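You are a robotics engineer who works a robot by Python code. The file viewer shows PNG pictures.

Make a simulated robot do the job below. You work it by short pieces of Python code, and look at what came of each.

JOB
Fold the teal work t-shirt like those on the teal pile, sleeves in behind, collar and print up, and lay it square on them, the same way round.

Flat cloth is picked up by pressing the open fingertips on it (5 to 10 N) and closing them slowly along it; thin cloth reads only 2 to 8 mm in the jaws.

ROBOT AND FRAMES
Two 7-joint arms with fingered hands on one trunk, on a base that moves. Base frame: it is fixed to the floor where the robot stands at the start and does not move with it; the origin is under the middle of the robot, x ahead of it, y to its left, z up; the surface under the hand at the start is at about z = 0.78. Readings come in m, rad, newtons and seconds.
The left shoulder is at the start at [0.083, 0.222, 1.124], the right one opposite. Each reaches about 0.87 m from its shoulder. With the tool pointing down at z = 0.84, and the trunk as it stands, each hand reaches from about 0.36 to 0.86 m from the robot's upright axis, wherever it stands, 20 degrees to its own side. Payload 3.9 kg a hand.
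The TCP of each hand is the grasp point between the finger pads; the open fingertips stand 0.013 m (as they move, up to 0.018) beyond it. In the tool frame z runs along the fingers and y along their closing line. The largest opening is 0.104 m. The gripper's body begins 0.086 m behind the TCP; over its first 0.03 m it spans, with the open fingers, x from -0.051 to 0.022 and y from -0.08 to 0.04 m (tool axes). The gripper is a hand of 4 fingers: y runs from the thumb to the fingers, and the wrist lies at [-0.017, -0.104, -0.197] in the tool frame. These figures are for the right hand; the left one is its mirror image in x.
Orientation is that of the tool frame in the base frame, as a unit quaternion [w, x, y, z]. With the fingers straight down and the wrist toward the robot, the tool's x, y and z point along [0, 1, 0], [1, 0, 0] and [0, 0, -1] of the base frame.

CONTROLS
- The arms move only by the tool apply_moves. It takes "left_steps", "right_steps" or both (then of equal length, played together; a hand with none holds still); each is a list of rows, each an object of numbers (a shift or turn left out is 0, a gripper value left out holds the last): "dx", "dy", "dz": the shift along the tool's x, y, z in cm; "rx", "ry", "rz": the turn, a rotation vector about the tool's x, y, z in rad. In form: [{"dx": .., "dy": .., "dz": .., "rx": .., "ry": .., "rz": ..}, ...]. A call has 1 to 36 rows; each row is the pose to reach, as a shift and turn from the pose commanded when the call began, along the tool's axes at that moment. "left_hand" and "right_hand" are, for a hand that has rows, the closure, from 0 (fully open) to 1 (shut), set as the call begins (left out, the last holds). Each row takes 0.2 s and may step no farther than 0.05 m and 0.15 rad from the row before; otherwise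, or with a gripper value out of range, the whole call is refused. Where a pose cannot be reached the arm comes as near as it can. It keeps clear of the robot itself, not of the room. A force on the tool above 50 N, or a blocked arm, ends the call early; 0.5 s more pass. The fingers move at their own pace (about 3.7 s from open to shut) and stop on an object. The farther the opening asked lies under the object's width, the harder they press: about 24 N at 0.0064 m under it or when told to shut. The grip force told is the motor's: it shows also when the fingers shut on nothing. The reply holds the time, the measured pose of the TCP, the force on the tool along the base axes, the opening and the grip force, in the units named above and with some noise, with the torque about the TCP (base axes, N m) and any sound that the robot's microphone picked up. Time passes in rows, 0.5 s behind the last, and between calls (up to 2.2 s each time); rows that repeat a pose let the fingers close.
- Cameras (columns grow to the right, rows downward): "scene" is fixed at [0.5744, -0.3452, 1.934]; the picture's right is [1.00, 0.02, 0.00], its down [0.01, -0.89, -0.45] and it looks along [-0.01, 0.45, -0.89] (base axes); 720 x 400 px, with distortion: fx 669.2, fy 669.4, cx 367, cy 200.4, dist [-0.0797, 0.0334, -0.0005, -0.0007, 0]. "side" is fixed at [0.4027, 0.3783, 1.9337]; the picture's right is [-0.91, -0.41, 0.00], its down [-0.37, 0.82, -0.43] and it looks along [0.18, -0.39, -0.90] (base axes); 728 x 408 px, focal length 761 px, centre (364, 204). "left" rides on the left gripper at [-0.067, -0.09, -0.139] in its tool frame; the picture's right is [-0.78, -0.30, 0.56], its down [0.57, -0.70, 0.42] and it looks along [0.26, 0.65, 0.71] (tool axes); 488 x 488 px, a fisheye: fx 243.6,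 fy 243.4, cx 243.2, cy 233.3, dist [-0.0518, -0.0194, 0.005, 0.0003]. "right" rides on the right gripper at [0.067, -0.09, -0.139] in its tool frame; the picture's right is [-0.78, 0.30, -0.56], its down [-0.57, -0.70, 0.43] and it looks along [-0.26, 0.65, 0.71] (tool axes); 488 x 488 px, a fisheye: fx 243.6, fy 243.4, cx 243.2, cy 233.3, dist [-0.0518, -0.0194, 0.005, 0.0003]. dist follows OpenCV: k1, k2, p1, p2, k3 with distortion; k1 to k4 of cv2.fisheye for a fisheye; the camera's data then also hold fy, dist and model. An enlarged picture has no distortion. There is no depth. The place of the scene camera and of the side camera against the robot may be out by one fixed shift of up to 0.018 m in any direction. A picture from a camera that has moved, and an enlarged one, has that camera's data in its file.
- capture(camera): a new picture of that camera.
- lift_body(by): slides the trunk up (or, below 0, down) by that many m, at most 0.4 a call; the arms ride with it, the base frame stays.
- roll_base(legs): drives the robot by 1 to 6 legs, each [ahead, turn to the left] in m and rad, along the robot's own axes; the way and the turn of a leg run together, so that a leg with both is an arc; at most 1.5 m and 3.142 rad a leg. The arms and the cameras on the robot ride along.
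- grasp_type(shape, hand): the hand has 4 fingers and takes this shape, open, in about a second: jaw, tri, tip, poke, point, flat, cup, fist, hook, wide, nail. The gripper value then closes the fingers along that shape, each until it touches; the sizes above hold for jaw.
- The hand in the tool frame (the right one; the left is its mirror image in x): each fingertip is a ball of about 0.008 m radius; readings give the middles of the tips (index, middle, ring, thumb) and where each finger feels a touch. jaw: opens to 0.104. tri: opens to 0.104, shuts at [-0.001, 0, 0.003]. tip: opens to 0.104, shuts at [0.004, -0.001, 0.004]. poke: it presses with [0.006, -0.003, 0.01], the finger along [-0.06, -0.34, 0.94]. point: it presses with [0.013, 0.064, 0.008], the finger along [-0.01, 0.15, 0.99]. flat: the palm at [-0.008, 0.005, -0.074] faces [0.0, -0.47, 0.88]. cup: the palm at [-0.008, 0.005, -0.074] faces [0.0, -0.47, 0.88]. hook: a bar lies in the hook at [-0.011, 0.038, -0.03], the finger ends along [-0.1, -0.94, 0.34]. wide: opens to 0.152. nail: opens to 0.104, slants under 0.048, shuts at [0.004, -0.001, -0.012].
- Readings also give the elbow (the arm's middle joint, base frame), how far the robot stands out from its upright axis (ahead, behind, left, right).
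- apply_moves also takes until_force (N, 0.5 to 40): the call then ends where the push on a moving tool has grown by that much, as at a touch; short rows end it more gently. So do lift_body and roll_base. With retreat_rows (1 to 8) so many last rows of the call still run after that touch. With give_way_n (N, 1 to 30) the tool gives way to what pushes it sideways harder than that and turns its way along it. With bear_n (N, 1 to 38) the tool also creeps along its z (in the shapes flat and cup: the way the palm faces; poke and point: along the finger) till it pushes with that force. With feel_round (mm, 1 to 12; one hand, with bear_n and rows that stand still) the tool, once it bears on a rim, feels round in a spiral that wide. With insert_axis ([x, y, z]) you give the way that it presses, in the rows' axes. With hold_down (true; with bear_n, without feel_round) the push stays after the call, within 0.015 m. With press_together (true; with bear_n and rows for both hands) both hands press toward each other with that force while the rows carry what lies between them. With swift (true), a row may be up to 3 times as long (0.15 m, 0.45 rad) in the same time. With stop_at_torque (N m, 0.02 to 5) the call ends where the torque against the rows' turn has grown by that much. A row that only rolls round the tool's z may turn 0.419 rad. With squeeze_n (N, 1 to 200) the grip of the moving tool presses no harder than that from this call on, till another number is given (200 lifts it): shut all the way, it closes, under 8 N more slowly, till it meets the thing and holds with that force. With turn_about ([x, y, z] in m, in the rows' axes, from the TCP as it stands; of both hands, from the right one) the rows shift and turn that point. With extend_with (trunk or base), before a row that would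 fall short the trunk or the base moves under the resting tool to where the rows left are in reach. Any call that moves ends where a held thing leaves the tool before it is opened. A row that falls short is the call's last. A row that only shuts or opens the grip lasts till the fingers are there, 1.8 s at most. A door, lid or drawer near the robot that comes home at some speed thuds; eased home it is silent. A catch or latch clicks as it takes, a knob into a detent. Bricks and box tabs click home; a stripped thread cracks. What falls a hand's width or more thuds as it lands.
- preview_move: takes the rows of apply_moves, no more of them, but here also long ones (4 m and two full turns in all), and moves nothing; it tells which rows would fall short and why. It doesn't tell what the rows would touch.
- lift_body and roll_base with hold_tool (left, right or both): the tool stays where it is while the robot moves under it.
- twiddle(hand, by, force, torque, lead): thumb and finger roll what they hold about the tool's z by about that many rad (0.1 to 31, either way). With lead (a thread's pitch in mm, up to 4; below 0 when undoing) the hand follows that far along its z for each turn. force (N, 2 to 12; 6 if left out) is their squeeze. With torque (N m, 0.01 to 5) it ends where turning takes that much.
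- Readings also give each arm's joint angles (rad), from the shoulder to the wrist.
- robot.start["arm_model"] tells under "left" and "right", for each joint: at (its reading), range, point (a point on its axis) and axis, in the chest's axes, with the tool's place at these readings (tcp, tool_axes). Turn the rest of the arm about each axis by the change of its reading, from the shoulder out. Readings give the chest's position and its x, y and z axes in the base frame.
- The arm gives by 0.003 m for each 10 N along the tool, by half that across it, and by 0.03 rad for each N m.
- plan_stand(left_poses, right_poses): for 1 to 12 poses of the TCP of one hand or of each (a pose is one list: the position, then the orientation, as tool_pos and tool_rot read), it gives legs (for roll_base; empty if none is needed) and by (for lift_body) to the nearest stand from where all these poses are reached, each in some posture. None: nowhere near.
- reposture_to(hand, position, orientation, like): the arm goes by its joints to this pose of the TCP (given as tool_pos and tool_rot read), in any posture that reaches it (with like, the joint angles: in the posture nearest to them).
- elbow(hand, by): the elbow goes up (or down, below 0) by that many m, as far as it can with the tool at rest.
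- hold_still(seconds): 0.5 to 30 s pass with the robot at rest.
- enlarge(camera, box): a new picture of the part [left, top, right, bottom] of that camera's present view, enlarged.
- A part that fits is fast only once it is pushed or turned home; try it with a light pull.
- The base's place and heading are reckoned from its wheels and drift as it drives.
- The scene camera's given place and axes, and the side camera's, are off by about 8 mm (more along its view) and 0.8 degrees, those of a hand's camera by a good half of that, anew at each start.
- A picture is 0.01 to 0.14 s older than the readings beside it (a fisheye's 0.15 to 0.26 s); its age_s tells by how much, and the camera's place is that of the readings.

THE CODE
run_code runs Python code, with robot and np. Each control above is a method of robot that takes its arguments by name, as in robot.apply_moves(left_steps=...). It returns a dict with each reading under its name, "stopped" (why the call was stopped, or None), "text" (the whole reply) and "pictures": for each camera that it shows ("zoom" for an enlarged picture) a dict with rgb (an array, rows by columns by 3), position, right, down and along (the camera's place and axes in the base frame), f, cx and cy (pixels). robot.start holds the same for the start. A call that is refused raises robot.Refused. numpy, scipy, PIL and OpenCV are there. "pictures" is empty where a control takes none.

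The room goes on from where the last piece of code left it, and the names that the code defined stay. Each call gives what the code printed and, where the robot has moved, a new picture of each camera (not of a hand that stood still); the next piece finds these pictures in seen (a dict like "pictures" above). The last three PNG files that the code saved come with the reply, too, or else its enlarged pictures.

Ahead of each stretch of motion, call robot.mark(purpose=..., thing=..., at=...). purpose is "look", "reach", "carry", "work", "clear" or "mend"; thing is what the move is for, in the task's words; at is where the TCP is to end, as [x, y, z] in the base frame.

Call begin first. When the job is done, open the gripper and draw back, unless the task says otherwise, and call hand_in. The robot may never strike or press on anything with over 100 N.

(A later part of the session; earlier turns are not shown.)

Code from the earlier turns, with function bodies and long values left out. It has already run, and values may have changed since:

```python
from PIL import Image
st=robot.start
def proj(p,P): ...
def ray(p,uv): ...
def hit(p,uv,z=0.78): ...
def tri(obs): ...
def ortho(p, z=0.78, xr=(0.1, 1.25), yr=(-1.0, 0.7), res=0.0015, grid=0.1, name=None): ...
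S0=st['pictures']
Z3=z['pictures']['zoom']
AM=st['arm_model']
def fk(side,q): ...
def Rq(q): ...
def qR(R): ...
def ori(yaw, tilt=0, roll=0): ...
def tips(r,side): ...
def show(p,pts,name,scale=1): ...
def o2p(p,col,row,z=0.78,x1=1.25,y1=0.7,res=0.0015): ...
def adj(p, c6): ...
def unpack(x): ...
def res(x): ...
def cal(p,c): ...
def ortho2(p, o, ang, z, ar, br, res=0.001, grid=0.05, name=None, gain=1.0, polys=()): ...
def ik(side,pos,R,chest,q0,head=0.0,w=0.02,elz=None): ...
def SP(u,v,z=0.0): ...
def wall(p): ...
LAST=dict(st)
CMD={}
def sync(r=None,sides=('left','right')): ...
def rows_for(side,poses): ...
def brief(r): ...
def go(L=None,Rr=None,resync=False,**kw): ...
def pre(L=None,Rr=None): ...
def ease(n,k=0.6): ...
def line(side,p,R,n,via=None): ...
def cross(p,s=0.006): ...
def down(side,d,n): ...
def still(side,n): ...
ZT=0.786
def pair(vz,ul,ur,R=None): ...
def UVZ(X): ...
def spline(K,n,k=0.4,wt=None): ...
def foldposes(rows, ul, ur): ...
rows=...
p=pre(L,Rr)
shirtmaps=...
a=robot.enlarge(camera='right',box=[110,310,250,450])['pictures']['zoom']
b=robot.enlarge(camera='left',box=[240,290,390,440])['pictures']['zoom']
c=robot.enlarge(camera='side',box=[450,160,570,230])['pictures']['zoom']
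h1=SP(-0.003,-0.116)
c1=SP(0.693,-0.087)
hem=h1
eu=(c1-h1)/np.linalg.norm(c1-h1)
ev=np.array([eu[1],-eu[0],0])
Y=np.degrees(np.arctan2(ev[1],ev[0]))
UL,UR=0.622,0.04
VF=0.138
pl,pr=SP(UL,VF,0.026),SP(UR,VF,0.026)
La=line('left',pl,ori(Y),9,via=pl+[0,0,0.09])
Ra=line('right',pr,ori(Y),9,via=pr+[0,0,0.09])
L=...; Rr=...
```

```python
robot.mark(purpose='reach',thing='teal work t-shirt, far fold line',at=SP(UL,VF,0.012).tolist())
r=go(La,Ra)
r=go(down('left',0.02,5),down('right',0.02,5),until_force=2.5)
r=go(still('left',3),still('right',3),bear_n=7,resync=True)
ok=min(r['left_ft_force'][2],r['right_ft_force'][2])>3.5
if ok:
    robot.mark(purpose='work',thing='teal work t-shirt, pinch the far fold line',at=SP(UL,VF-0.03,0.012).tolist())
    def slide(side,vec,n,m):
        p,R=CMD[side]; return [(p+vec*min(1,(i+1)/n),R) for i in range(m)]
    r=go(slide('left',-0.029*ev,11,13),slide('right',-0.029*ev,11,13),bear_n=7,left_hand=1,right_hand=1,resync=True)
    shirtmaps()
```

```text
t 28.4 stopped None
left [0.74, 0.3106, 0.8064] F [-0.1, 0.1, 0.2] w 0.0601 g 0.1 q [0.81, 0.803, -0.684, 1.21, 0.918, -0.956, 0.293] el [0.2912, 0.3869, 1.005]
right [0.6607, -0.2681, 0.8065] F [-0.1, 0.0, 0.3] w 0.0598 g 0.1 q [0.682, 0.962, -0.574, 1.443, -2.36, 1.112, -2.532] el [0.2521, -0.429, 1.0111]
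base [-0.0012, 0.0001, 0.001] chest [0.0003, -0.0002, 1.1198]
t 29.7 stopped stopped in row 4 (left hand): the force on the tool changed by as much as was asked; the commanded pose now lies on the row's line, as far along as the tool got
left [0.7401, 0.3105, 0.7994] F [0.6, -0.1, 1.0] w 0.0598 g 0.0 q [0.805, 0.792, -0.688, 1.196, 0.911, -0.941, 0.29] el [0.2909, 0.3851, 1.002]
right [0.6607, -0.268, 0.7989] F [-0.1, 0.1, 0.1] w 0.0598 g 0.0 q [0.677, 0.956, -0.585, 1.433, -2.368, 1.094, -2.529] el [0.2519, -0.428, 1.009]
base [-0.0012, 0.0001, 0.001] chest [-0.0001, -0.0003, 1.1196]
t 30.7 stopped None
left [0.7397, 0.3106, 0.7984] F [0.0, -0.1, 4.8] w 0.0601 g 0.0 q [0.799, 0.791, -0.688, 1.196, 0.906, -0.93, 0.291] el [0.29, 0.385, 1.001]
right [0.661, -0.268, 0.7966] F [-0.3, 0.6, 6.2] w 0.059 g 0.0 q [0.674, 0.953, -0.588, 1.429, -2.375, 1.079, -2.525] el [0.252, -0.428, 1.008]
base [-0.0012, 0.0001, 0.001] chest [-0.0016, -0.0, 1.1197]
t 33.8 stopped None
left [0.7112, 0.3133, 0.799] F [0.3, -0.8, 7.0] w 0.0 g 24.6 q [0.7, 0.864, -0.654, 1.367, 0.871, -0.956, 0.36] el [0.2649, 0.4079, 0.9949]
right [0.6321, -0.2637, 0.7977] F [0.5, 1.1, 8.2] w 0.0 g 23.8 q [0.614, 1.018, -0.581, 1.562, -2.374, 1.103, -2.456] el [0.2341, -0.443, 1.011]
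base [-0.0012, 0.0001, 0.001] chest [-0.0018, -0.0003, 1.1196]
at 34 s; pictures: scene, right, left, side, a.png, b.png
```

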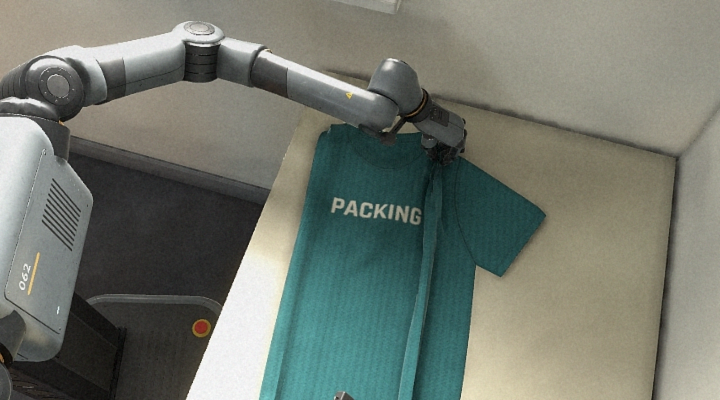

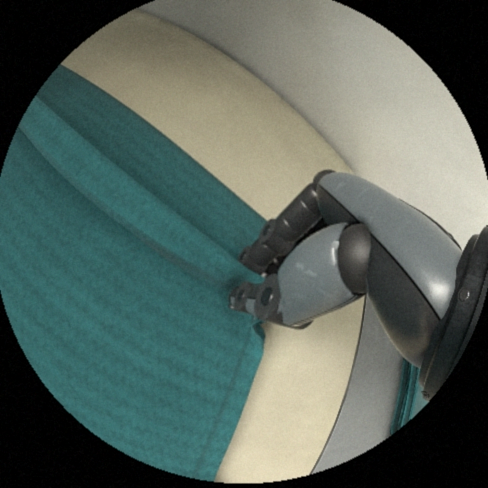

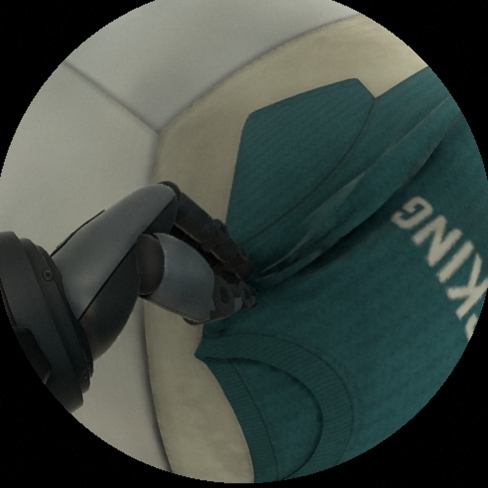

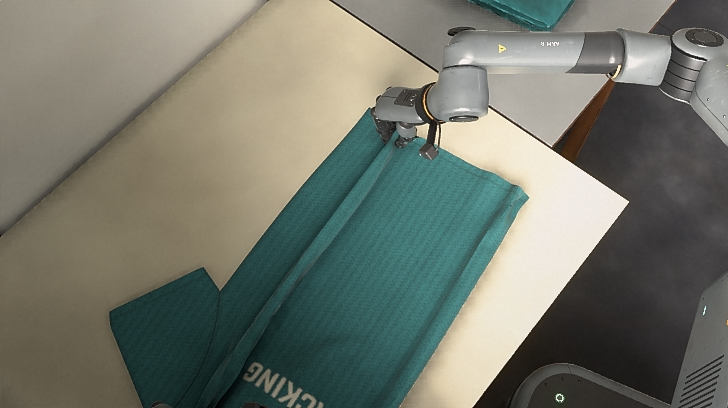

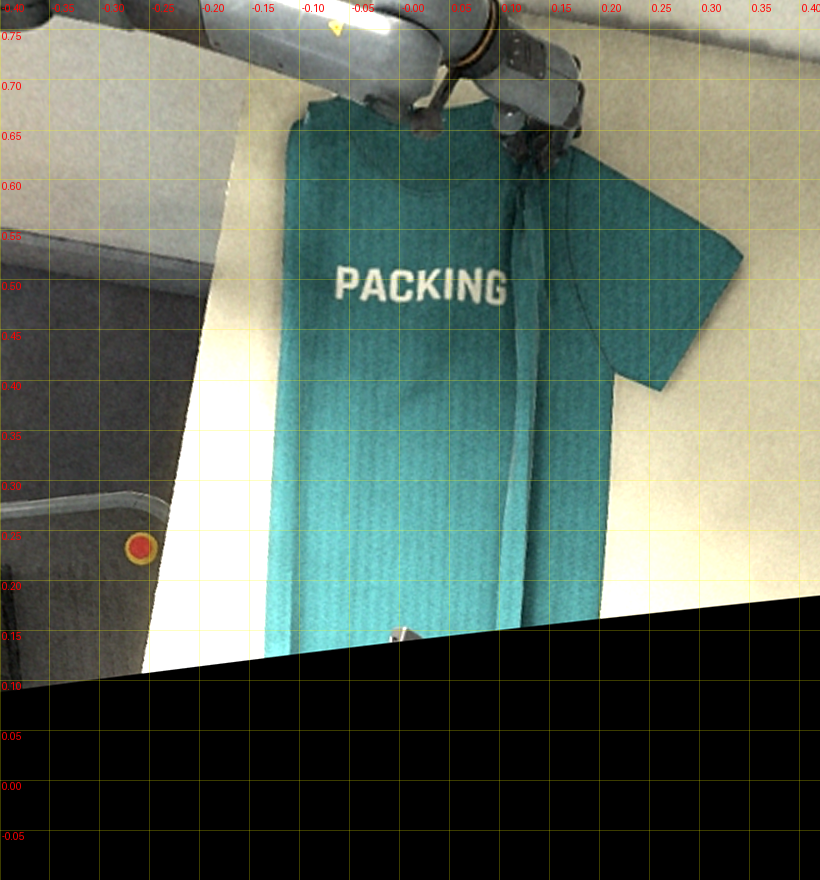

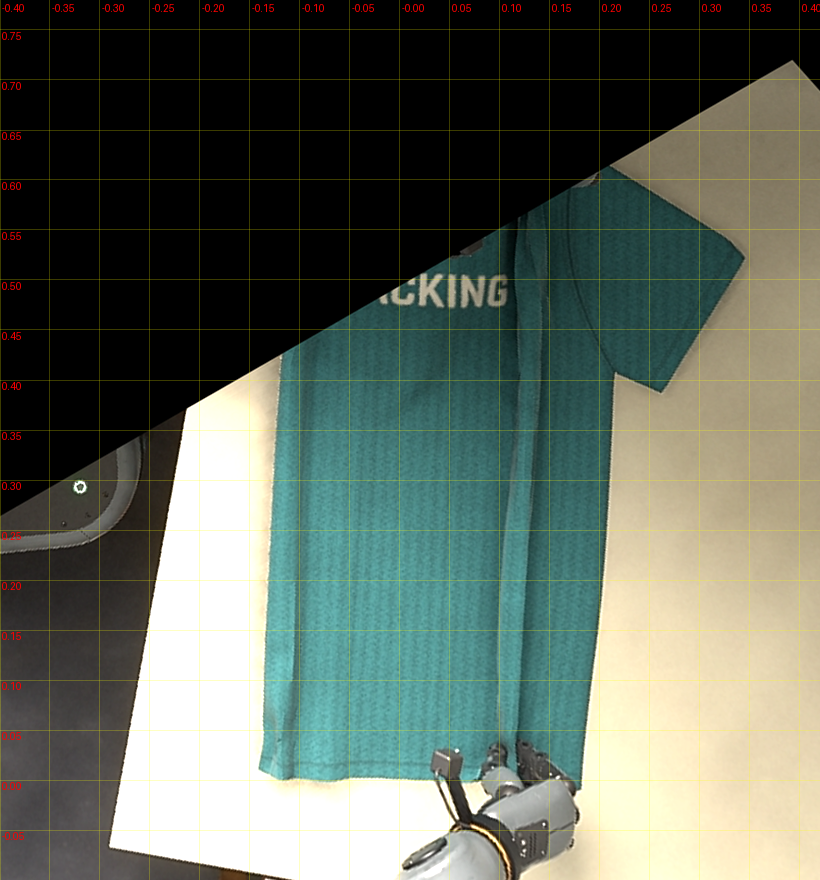

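```python
def shirtmaps(dz=0.003):
    a=robot.capture(camera='scene')['pictures']['scene']; b=robot.capture(camera='side')['pictures']['side']
    ortho2(cal(a,'scene'),hem,Y+90,ZT+dz,(-0.1,0.78),(-0.3,0.35),res=0.001,name='a.png',gain=1.4)
    ortho2(cal(b,'side'),hem,Y+90,ZT+dz,(-0.1,0.78),(-0.3,0.35),res=0.001,name='b.png',gain=1.3)
t=ease(16)
rows=[(0.109-0.217*(a**1.1),0.013+0.222*a,0,-8*a) for a in t]
L,Rr=foldposes(rows,UL+0.002,UR-0.002)
p=pre(L,Rr)
if 'every row' in p['text']:
    robot.mark(purpose='work',thing='teal work t-shirt, fold the far side and sleeve behind',at=L[-1][0].tolist())
    r=go(L,Rr)
    print(UVZ(np.array(LAST['left_tool_pos'])),UVZ(np.array(LAST['right_tool_pos'])))
    za=robot.enlarge(camera='side',box=[200,190,500,400])['pictures']['zoom']
    zc=robot.enlarge(camera='scene',box=[230,60,530,330])['pictures']['zoom']
    Image.fromarray(np.clip(za['rgb']*1.3,0,255).astype(np.uint8)).save('a.png')
    Image.fromarray(np.clip(zc['rgb']*1.5,0,255).astype(np.uint8)).save('c.png')
```

```text
every row is in reach
left fingertips at the last pose, as now bent (base frame): [[0.504, 0.339, 1.011], [0.506, 0.357, 1.011], [0.503, 0.375, 1.017], [0.487, 0.348, 1.015]]
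right fingertips at the last pose, as now bent (base frame): [[0.422, -0.228, 1.012], [0.419, -0.246, 1.012], [0.413, -0.264, 1.016], [0.405, -0.233, 1.016]]
t 38.2 stopped None
left [0.498, 0.346, 1.0172] F [0.0, -0.7, -0.5] w 0.0 g 24.2 q [0.185, 1.504, 0.131, 2.185, 1.447, -1.424, 0.531] el [0.1208, 0.51, 1.1121]
right [0.418, -0.2347, 1.0169] F [-0.5, 0.5, -0.7] w 0.0 g 24.2 q [0.445, 1.583, -0.019, 2.241, -1.696, 1.569, -2.22] el [0.1411, -0.506, 1.1452]
base [-0.0012, 0.0001, 0.001] chest [0.0, -0.0003, 1.1206]
[ 0.625 -0.107  0.231] [ 0.038 -0.107  0.231]
at 38 s; pictures: scene, right, left, side, a.png, c.png
```

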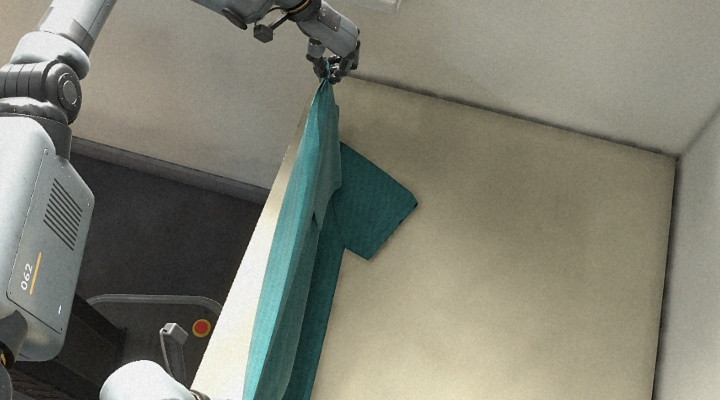

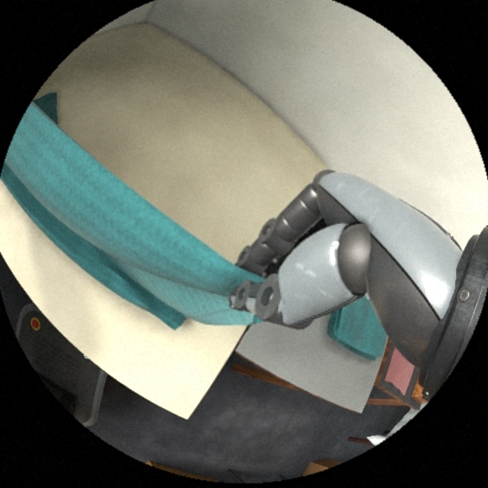

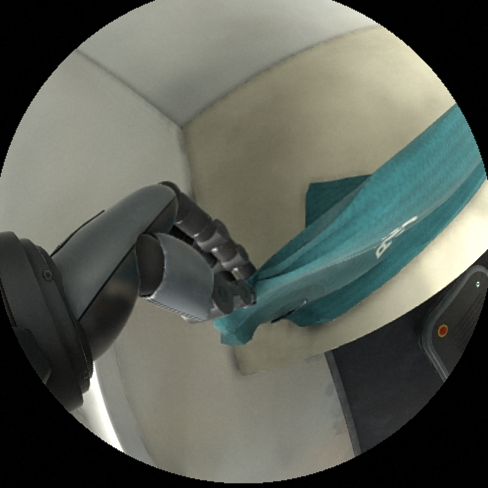

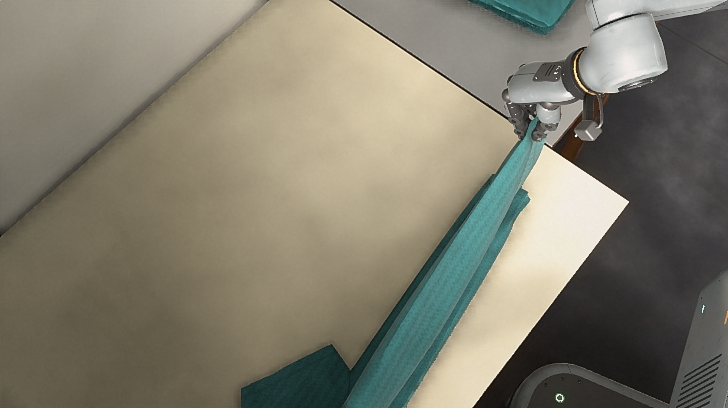

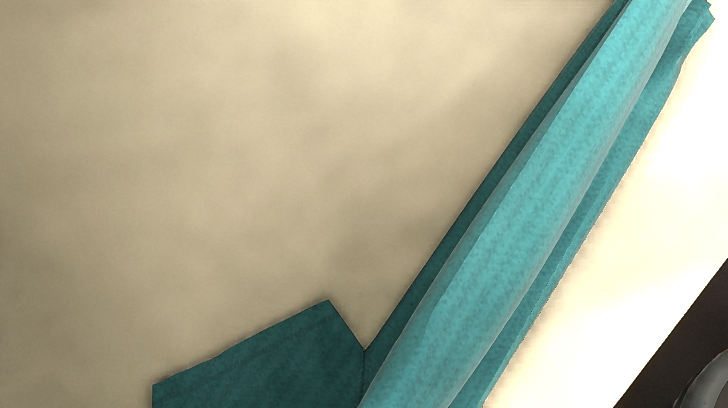

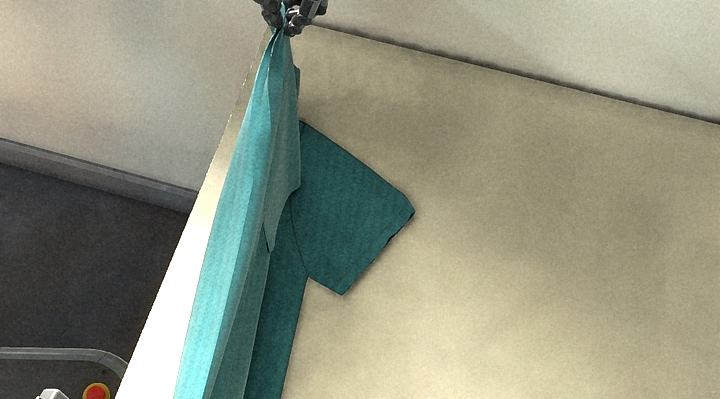

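```python
S4=dict(seen)
ZF=robot.enlarge(camera='right',box=[150,330,420,488])['pictures']['zoom']
tl=-28
K=[(-0.108,0.235,0,-8),(-0.103,0.203,0,-13),(-0.05,0.148,0,-21),(0.005,0.093,0,tl),(0.045,0.058,0,tl),(0.085,0.037,0,-25),(0.12,0.027,0,-18)]
rows=spline(K,21)
L,Rr=foldposes(rows,UL+0.002,UR-0.002)
p=pre(L,Rr)
if 'every row' in p['text']:
    robot.mark(purpose='work',thing='teal work t-shirt, fold the far side and sleeve behind',at=L[-1][0].tolist())
    r=go(L,Rr)
    print(UVZ(np.array(LAST['left_tool_pos'])),UVZ(np.array(LAST['right_tool_pos'])))
    shirtmaps()
    za=robot.enlarge(camera='side',box=[320,70,520,220])['pictures']['zoom']
    Image.fromarray(np.clip(za['rgb']*1.2,0,255).astype(np.uint8)).save('c.png')
```

```text
every row is in reach
left fingertips at the last pose, as now bent (base frame): [[0.727, 0.308, 0.8], [0.73, 0.326, 0.8], [0.726, 0.345, 0.807], [0.713, 0.317, 0.807]]
right fingertips at the last pose, as now bent (base frame): [[0.645, -0.26, 0.802], [0.643, -0.278, 0.802], [0.638, -0.295, 0.807], [0.63, -0.265, 0.809]]
t 43.9 stopped None
left [0.7225, 0.3155, 0.8075] F [0.0, -0.9, 0.0] w 0.0 g 24.1 q [1.038, 0.686, -0.771, 0.873, 1.082, -1.241, 0.133] el [0.3363, 0.3419, 1.0411]
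right [0.6416, -0.2667, 0.808] F [-0.5, 0.8, -0.7] w 0.0 g 23.9 q [0.843, 0.908, -0.66, 1.197, -2.119, 1.33, -2.698] el [0.2859, -0.4079, 1.0309]
base [-0.0012, 0.0001, 0.001] chest [0.0, -0.0004, 1.1205]
[0.625 0.12  0.021] [0.037 0.119 0.022]
at 44 s; pictures: scene, right, left, side, a.png, b.png, c.png
```

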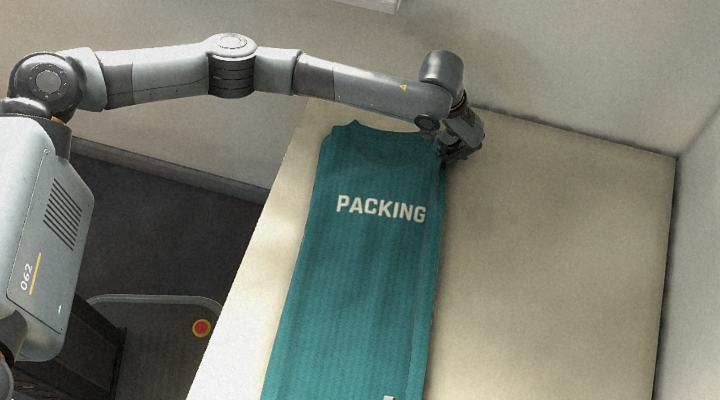

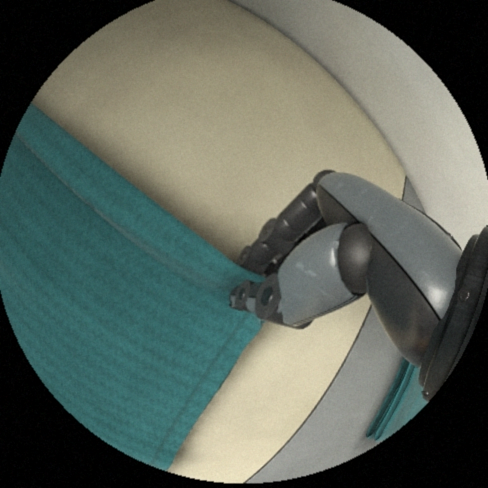

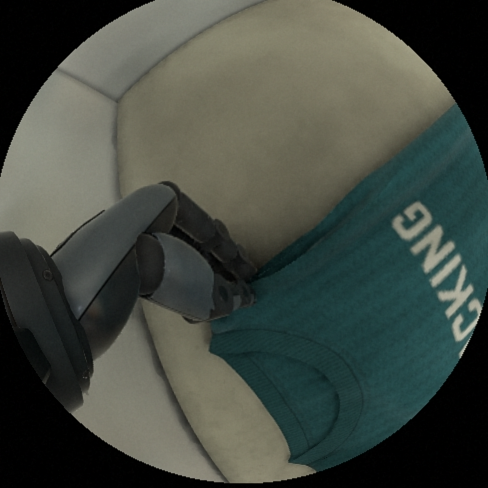

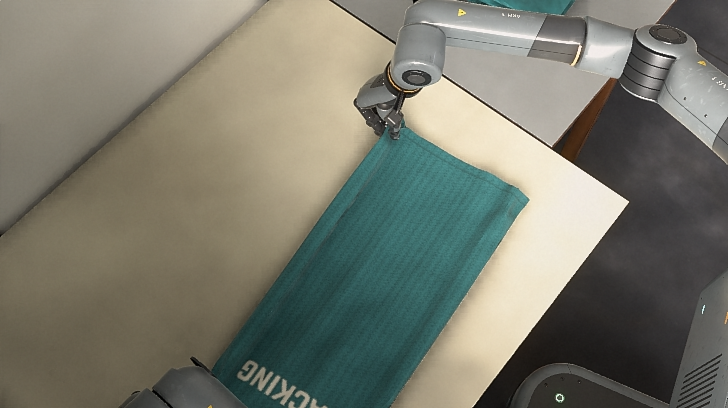

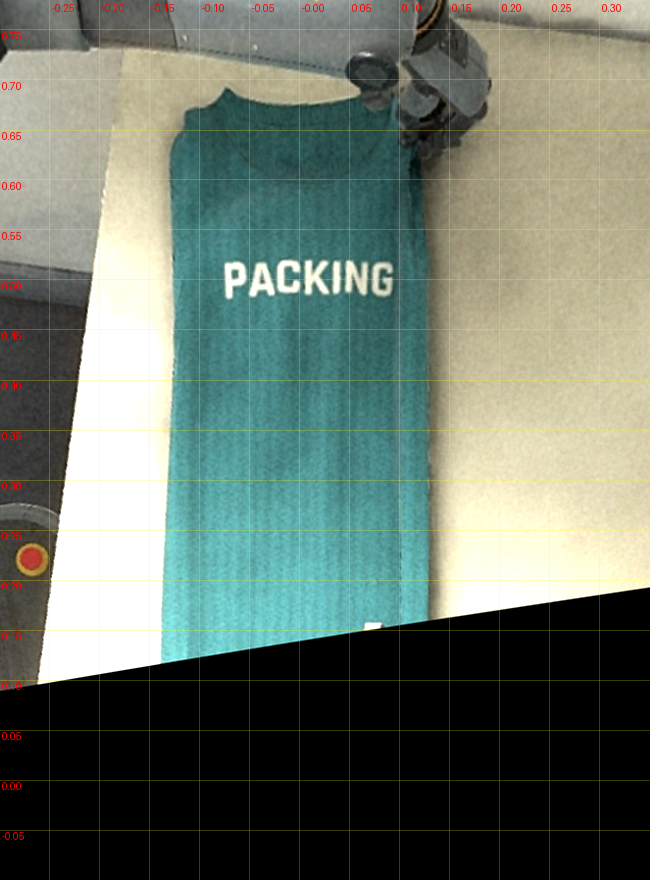

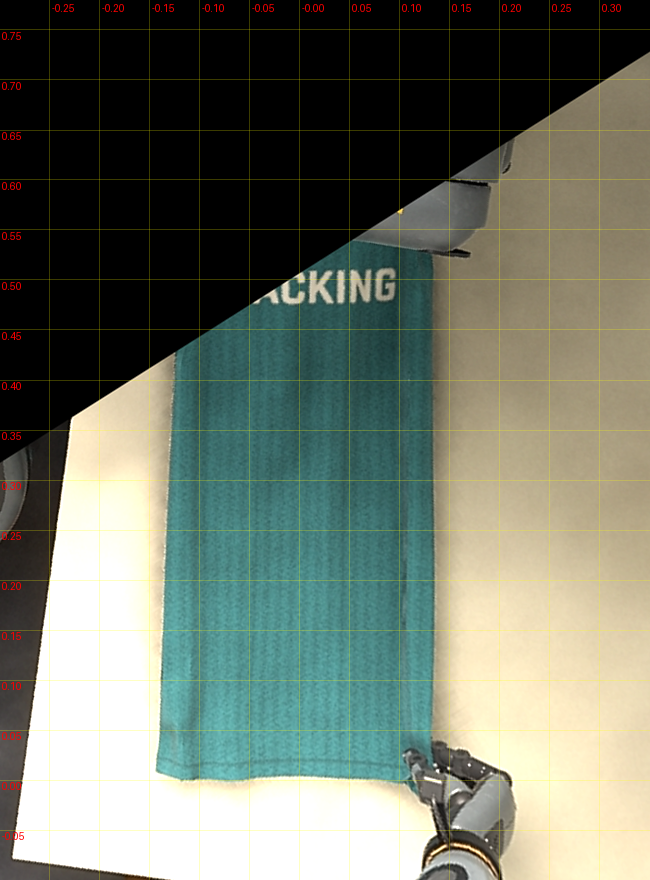

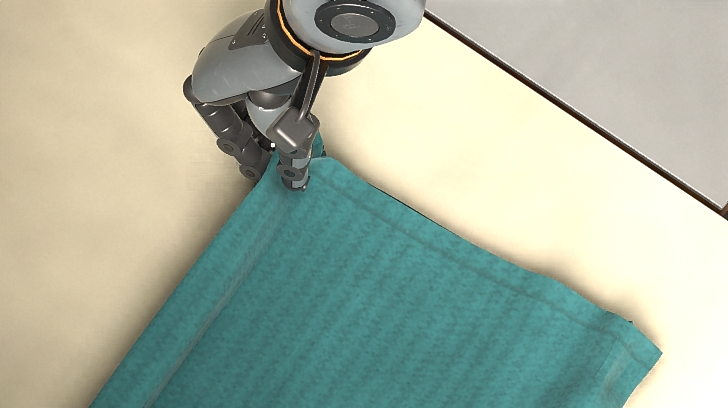

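```python
rows=[(0.123,0.027,0,-16),(0.126,0.028,0,-14),(0.129,0.029,0,-12),(0.132,0.030,0,-10),(0.135,0.032,0,-8),(0.138,0.038,0,-6),(0.14,0.052,0,-4),(0.138,0.075,0,-2),(0.13,0.105,0,0),(0.118,0.135,0,0),(0.105,0.155,0,0)]
L,Rr=foldposes(rows,UL+0.002,UR-0.002)
p=pre(L,Rr)
if 'every row' in p['text']:
    robot.mark(purpose='clear',thing='teal work t-shirt, far fold',at=L[-1][0].tolist())
    r=go(L,Rr,left_hand=0.36,right_hand=0.36)
    shirtmaps(0.008)
    ortho(cal(S4['right'],'right'),z=0.0,xr=(-0.8,1.0),yr=(-1.8,0.4),res=0.002,grid=0.2,name='c.png')
    I=np.array(Image.open('c.png')); Image.fromarray((255*(I/255.)**0.6).astype(np.uint8)).save('c.png')
```

```text
every row is in reach
left fingertips at the last pose, as now bent (base frame): [[0.715, 0.31, 0.93], [0.718, 0.328, 0.93], [0.712, 0.347, 0.935], [0.699, 0.319, 0.932]]
right fingertips at the last pose, as now bent (base frame): [[0.633, -0.258, 0.931], [0.63, -0.276, 0.931], [0.624, -0.293, 0.935], [0.616, -0.263, 0.933]]
t 46.7 stopped None
left [0.7095, 0.3178, 0.9348] F [0.2, 0.0, 0.1] w 0.0679 g 0.0 q [0.859, 1.011, -0.597, 1.497, 1.033, -1.199, 0.375] el [0.2759, 0.4281, 1.0518]
right [0.628, -0.2642, 0.9357] F [-0.3, -0.4, 0.2] w 0.066 g 0.0 q [0.799, 1.168, -0.522, 1.653, -2.154, 1.323, -2.484] el [0.2449, -0.4579, 1.0731]
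base [-0.0012, 0.0001, 0.001] chest [0.0009, -0.0002, 1.1189]
at 47 s; pictures: scene, right, left, side, a.png, b.png, c.png
```

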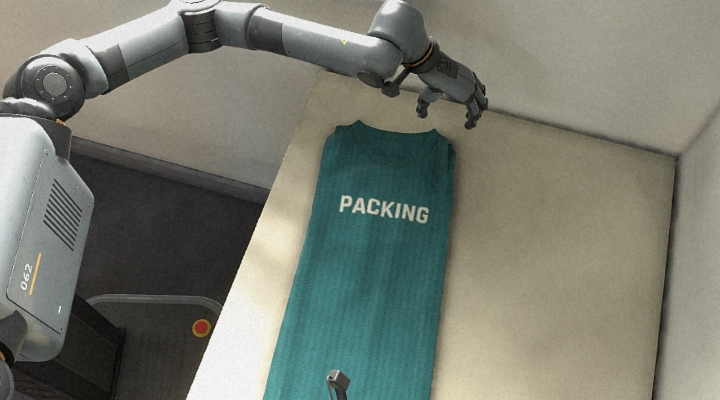

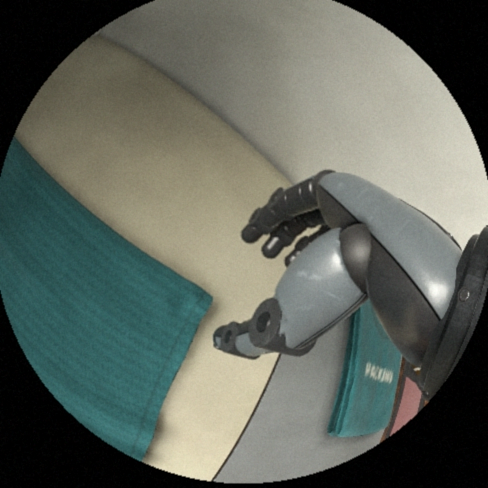

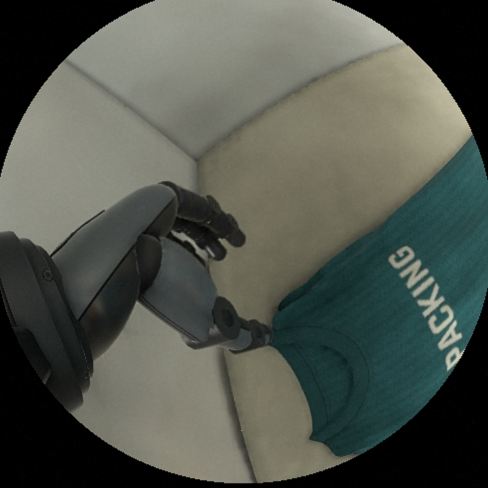

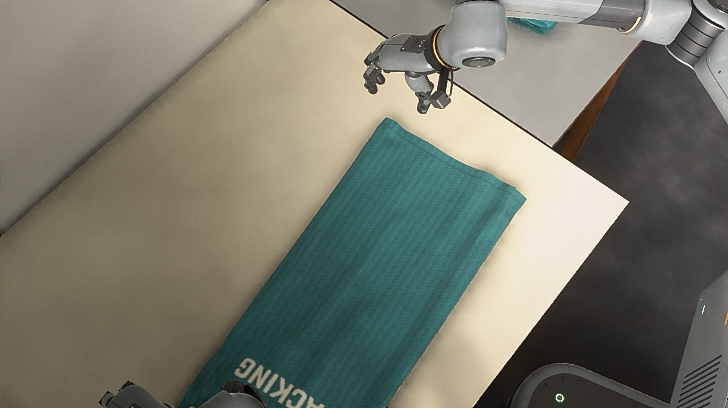

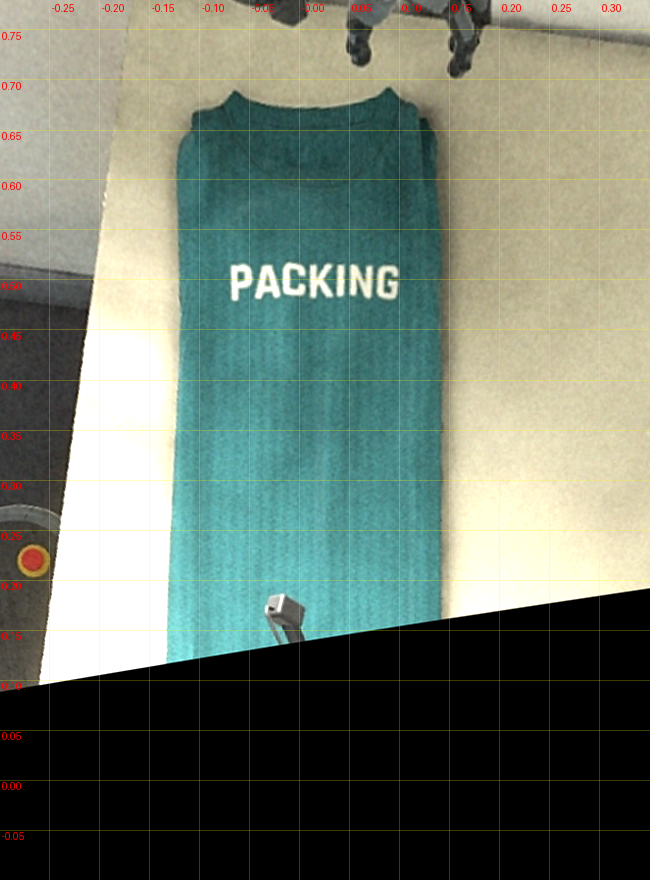

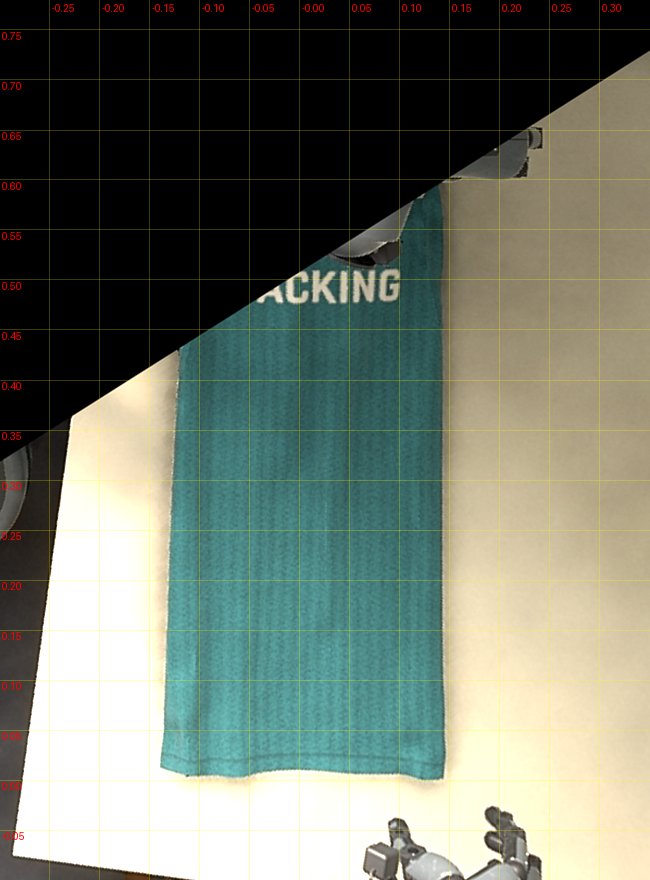

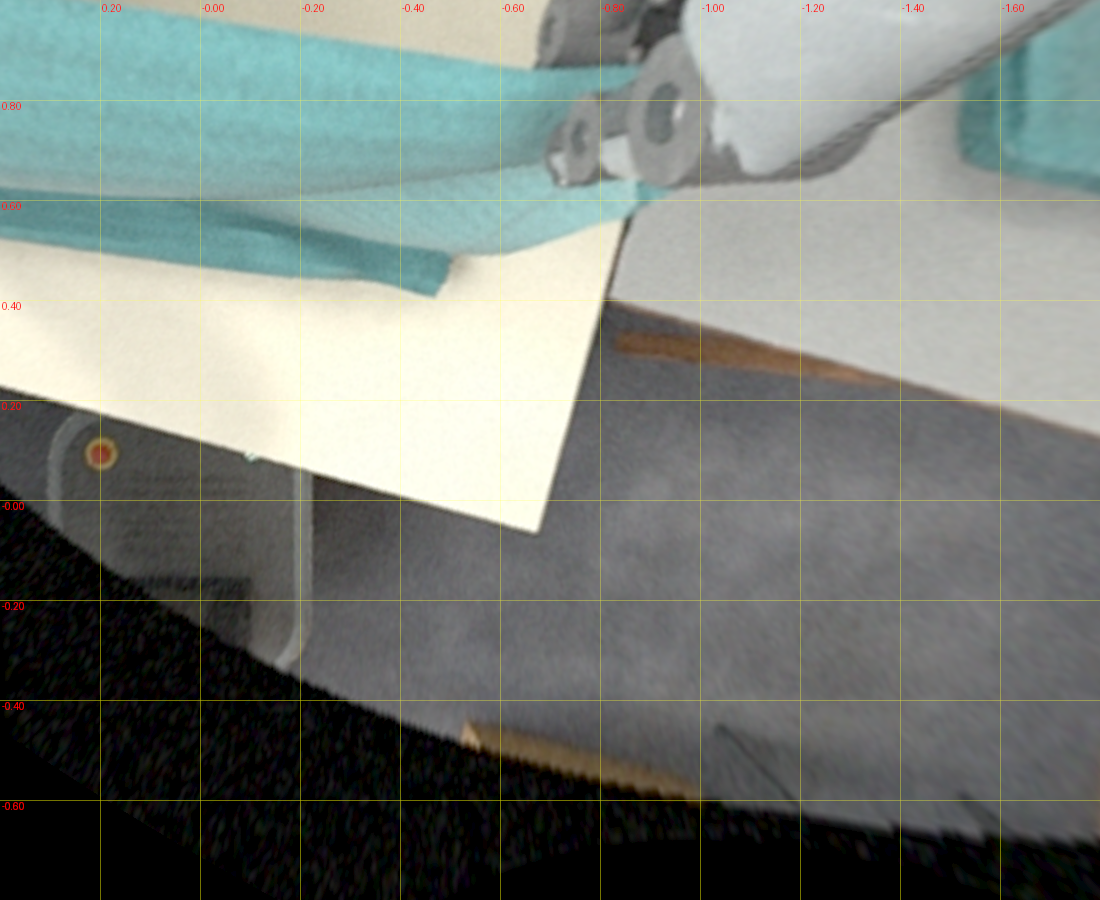

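```python
S5=dict(seen)
def gam(im,g=0.6): return (255*(np.asarray(im)/255.)**g).astype(np.uint8)
Image.fromarray(gam(S4['right']['rgb'])).resize((1220,1220),Image.LANCZOS).save('a.png')
Image.fromarray(gam(ZF['rgb'])).resize((976,976),Image.LANCZOS).save('b.png')
ortho2(cal(Z3,'right'),(0.62,-0.77),-15,0.786,(-0.6,0.4),(-0.3,0.9),res=0.0012,grid=0.1,name='c.png')
# foot of the main table's front left leg, from the left picture at 23 s
Rl=ori(-7.9,13); pc=np.array([0.4947,0.3507,0.8053])+Rl@np.array([-0.067,-0.09,-0.139])
Rs=Rq(st['left_tool_rot']); p=dict(S0['left']); p['position']=pc
for k_ in ('right','down','along'): p[k_]=Rl@Rs.T@S0['left'][k_]
print('foot',hit(cal(p,'left'),[(357,387)],0.0),'top corner',hit(cal(p,'left'),[(139,402)],0.786))
```

```text
foot [[0.50074605 0.4530064  0.        ]] top corner [[0.45472833 0.5248465  0.786     ]]
at 47 s; pictures: a.png, b.png, c.png
```

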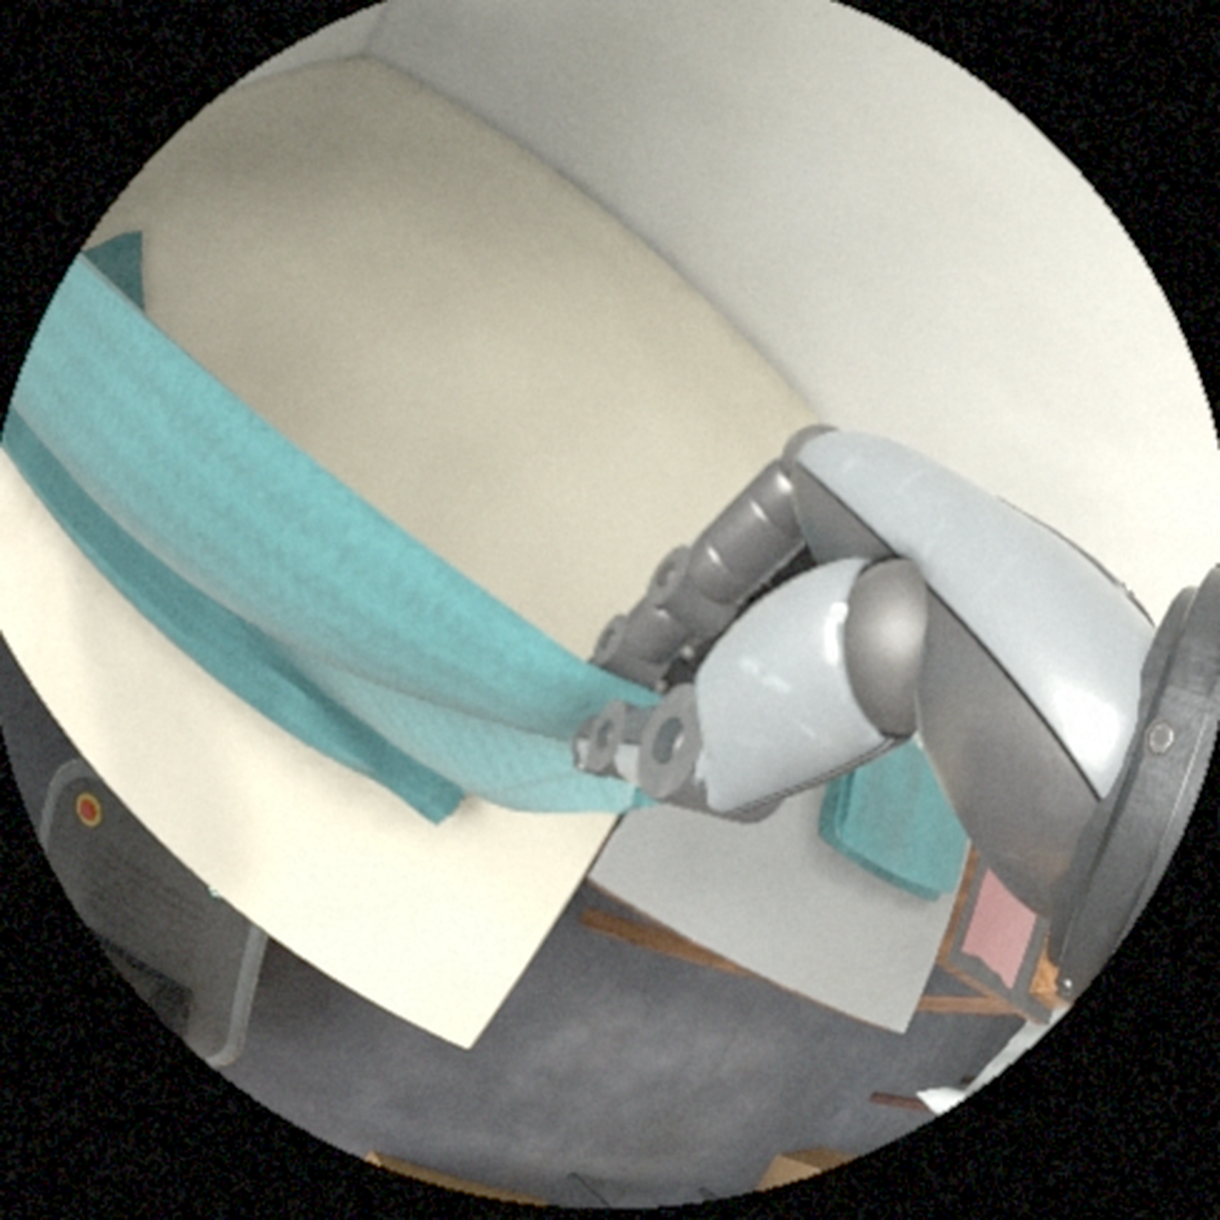

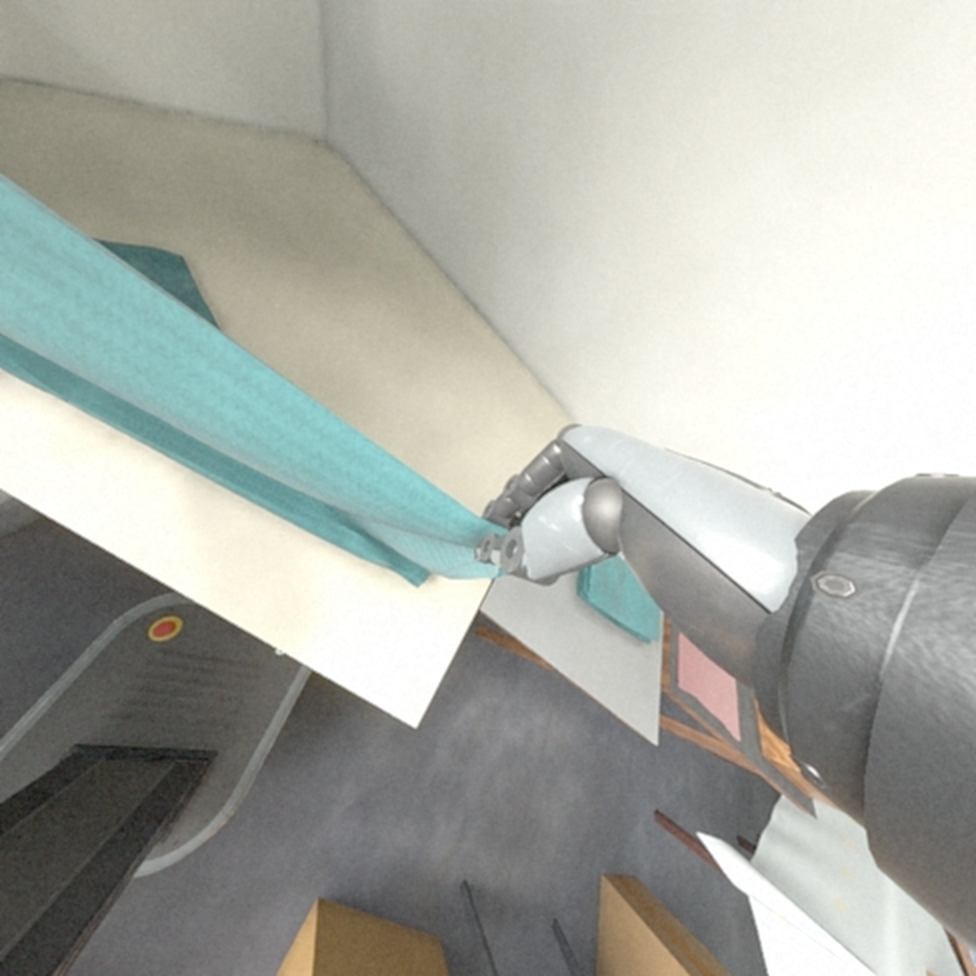

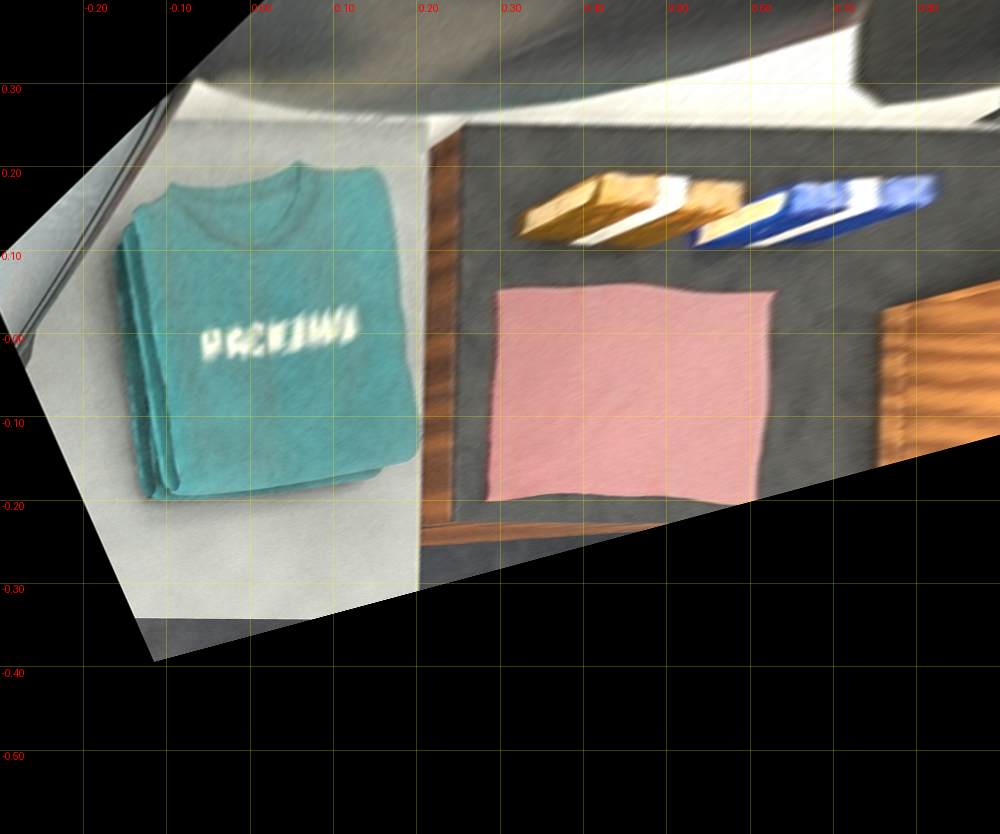

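```python
UM=0.344; VN,VFa=-0.096,0.114
gl,gr=SP(UM,VN,0.015),SP(UM,VFa,0.015); print(gl,gr,Y+90)
def margin(side,q):
    lo,hi=np.array(AM[side]['range']).T; return np.minimum(q-lo,hi-q)
def search(side,pos,R,chest,head=0,n=25,seed=0):
    rng=np.random.default_rng(seed); lo,hi=np.array(AM[side]['range']).T; out=[]
    for i in range(n):
        q0=np.array([rng.uniform(0.3,1.6),rng.uniform(0.2,1.3),rng.uniform(-1.8,0.2),rng.uniform(0.6,2),rng.uniform(-2.5,2.5),rng.choice([-1.3,1.3]),rng.uniform(-2.6,2.6)])
        q,e,er,pts=ik(side,pos,R,chest,q0,head,w=0.01)
        if e<0.002 and er<0.01: out.append((margin(side,q).min(),q,pts))
    out.sort(key=lambda a:-a[0]); return out
for chz in (1.12,1.25,1.35):
  for yaw in (82,70):
    for side,g in (('left',gl),('right',gr)):
        o=search(side,g,ori(yaw),np.array([0,0,chz]),n=14)
        for m,q,pts in o[:2]: print(chz,yaw,side,round(m,2),np.round(q,2),'elbow',np.round(pts[3],2))
        if not o: print(chz,yaw,side,'none')
print(robot.plan_stand(left_poses=[list(gl)+qR(ori(Y+90))],right_poses=[list(gr)+qR(ori(Y+90))]))
```

```text
[0.47020233 0.06657546 0.801     ] [0.67823796 0.03791922 0.801     ] 82.15704496587578
1.12 82 left 0.52 [ 1.86  0.47 -2.05  1.56 -1.44  1.47 -0.4 ] elbow [0.37 0.22 1.22]
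1.12 82 left 0.4 [ 1.95  0.42 -2.16  1.56 -1.33  1.37 -0.42] elbow [0.36 0.2  1.24]
1.12 82 right 0.73 [ 1.26  0.33 -1.08  0.85  1.73 -1.04 -0.87] elbow [ 0.37 -0.22  1.06]
1.12 82 right 0.73 [ 1.26  0.33 -1.08  0.85  1.72 -1.05 -0.87] elbow [ 0.37 -0.22  1.06]
1.12 70 left 0.44 [ 1.95  0.46 -2.13  1.65 -1.48  1.34 -0.5 ] elbow [0.36 0.21 1.24]
1.12 70 left 0.07 [ 1.47  0.66 -1.7   2.03  1.24 -1.8   2.93] elbow [0.37 0.3  1.13]
1.12 70 right 0.85 [ 1.25  0.44 -1.2   1.07  1.63 -0.87 -0.51] elbow [ 0.37 -0.26  1.06]
1.12 70 right 0.83 [ 1.21  0.43 -1.12  1.07  1.56 -0.92 -0.51] elbow [ 0.36 -0.26  1.05]
1.25 82 left 0.25 [ 1.72  0.17 -2.32  1.29 -1.35  1.2  -0.39] elbow [0.37 0.15 1.28]
1.25 82 left 0.21 [ 1.74  0.15 -2.35  1.29 -1.3   1.18 -0.39] elbow [0.37 0.15 1.28]
1.25 82 right none
1.25 70 left 0.26 [ 1.74  0.19 -2.3   1.38 -1.5   1.16 -0.44] elbow [0.37 0.16 1.28]
1.25 70 left 0.17 [ 0.13 -0.15 -0.66  1.43 -0.66 -1.83  1.83] elbow [0.13 0.16 0.97]
1.25 70 right 0.34 [ 1.16  0.04 -0.99  0.38  1.62 -0.82 -0.99] elbow [ 0.35 -0.15  1.14]
1.25 70 right 0.34 [ 1.15  0.03 -0.92  0.37  1.54 -0.84 -0.99] elbow [ 0.34 -0.15  1.14]
1.35 82 left 0.24 [ 0.26 -0.16 -0.67  1.03 -0.48 -1.71  2.22] elbow [0.16 0.15 1.08]
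1.35 82 left 0.23 [ 0.26 -0.17 -0.67  1.03 -0.49 -1.71  2.22] elbow [0.16 0.15 1.08]
1.35 82 right none
1.35 70 left 0.3 [ 0.3   0.04 -0.94  1.19 -0.26 -1.7   2.19] elbow [0.17 0.21 1.08]
1.35 70 left 0.3 [ 0.2  -0.1  -0.74  1.13 -0.52 -1.63  2.06] elbow [0.15 0.17 1.07]
1.35 70 right none
{'stopped': None, 'text': 'legs: [[0.0, 0.464], [0.1677, 0.0], [0.0, -0.464]]\nby: 0.0', 'legs': [[0.0, 0.464], [0.1677, 0.0], [0.0, -0.464]], 'by': 0.0, 'pictures': {}}
at 47 s; pictures: scene, side
```

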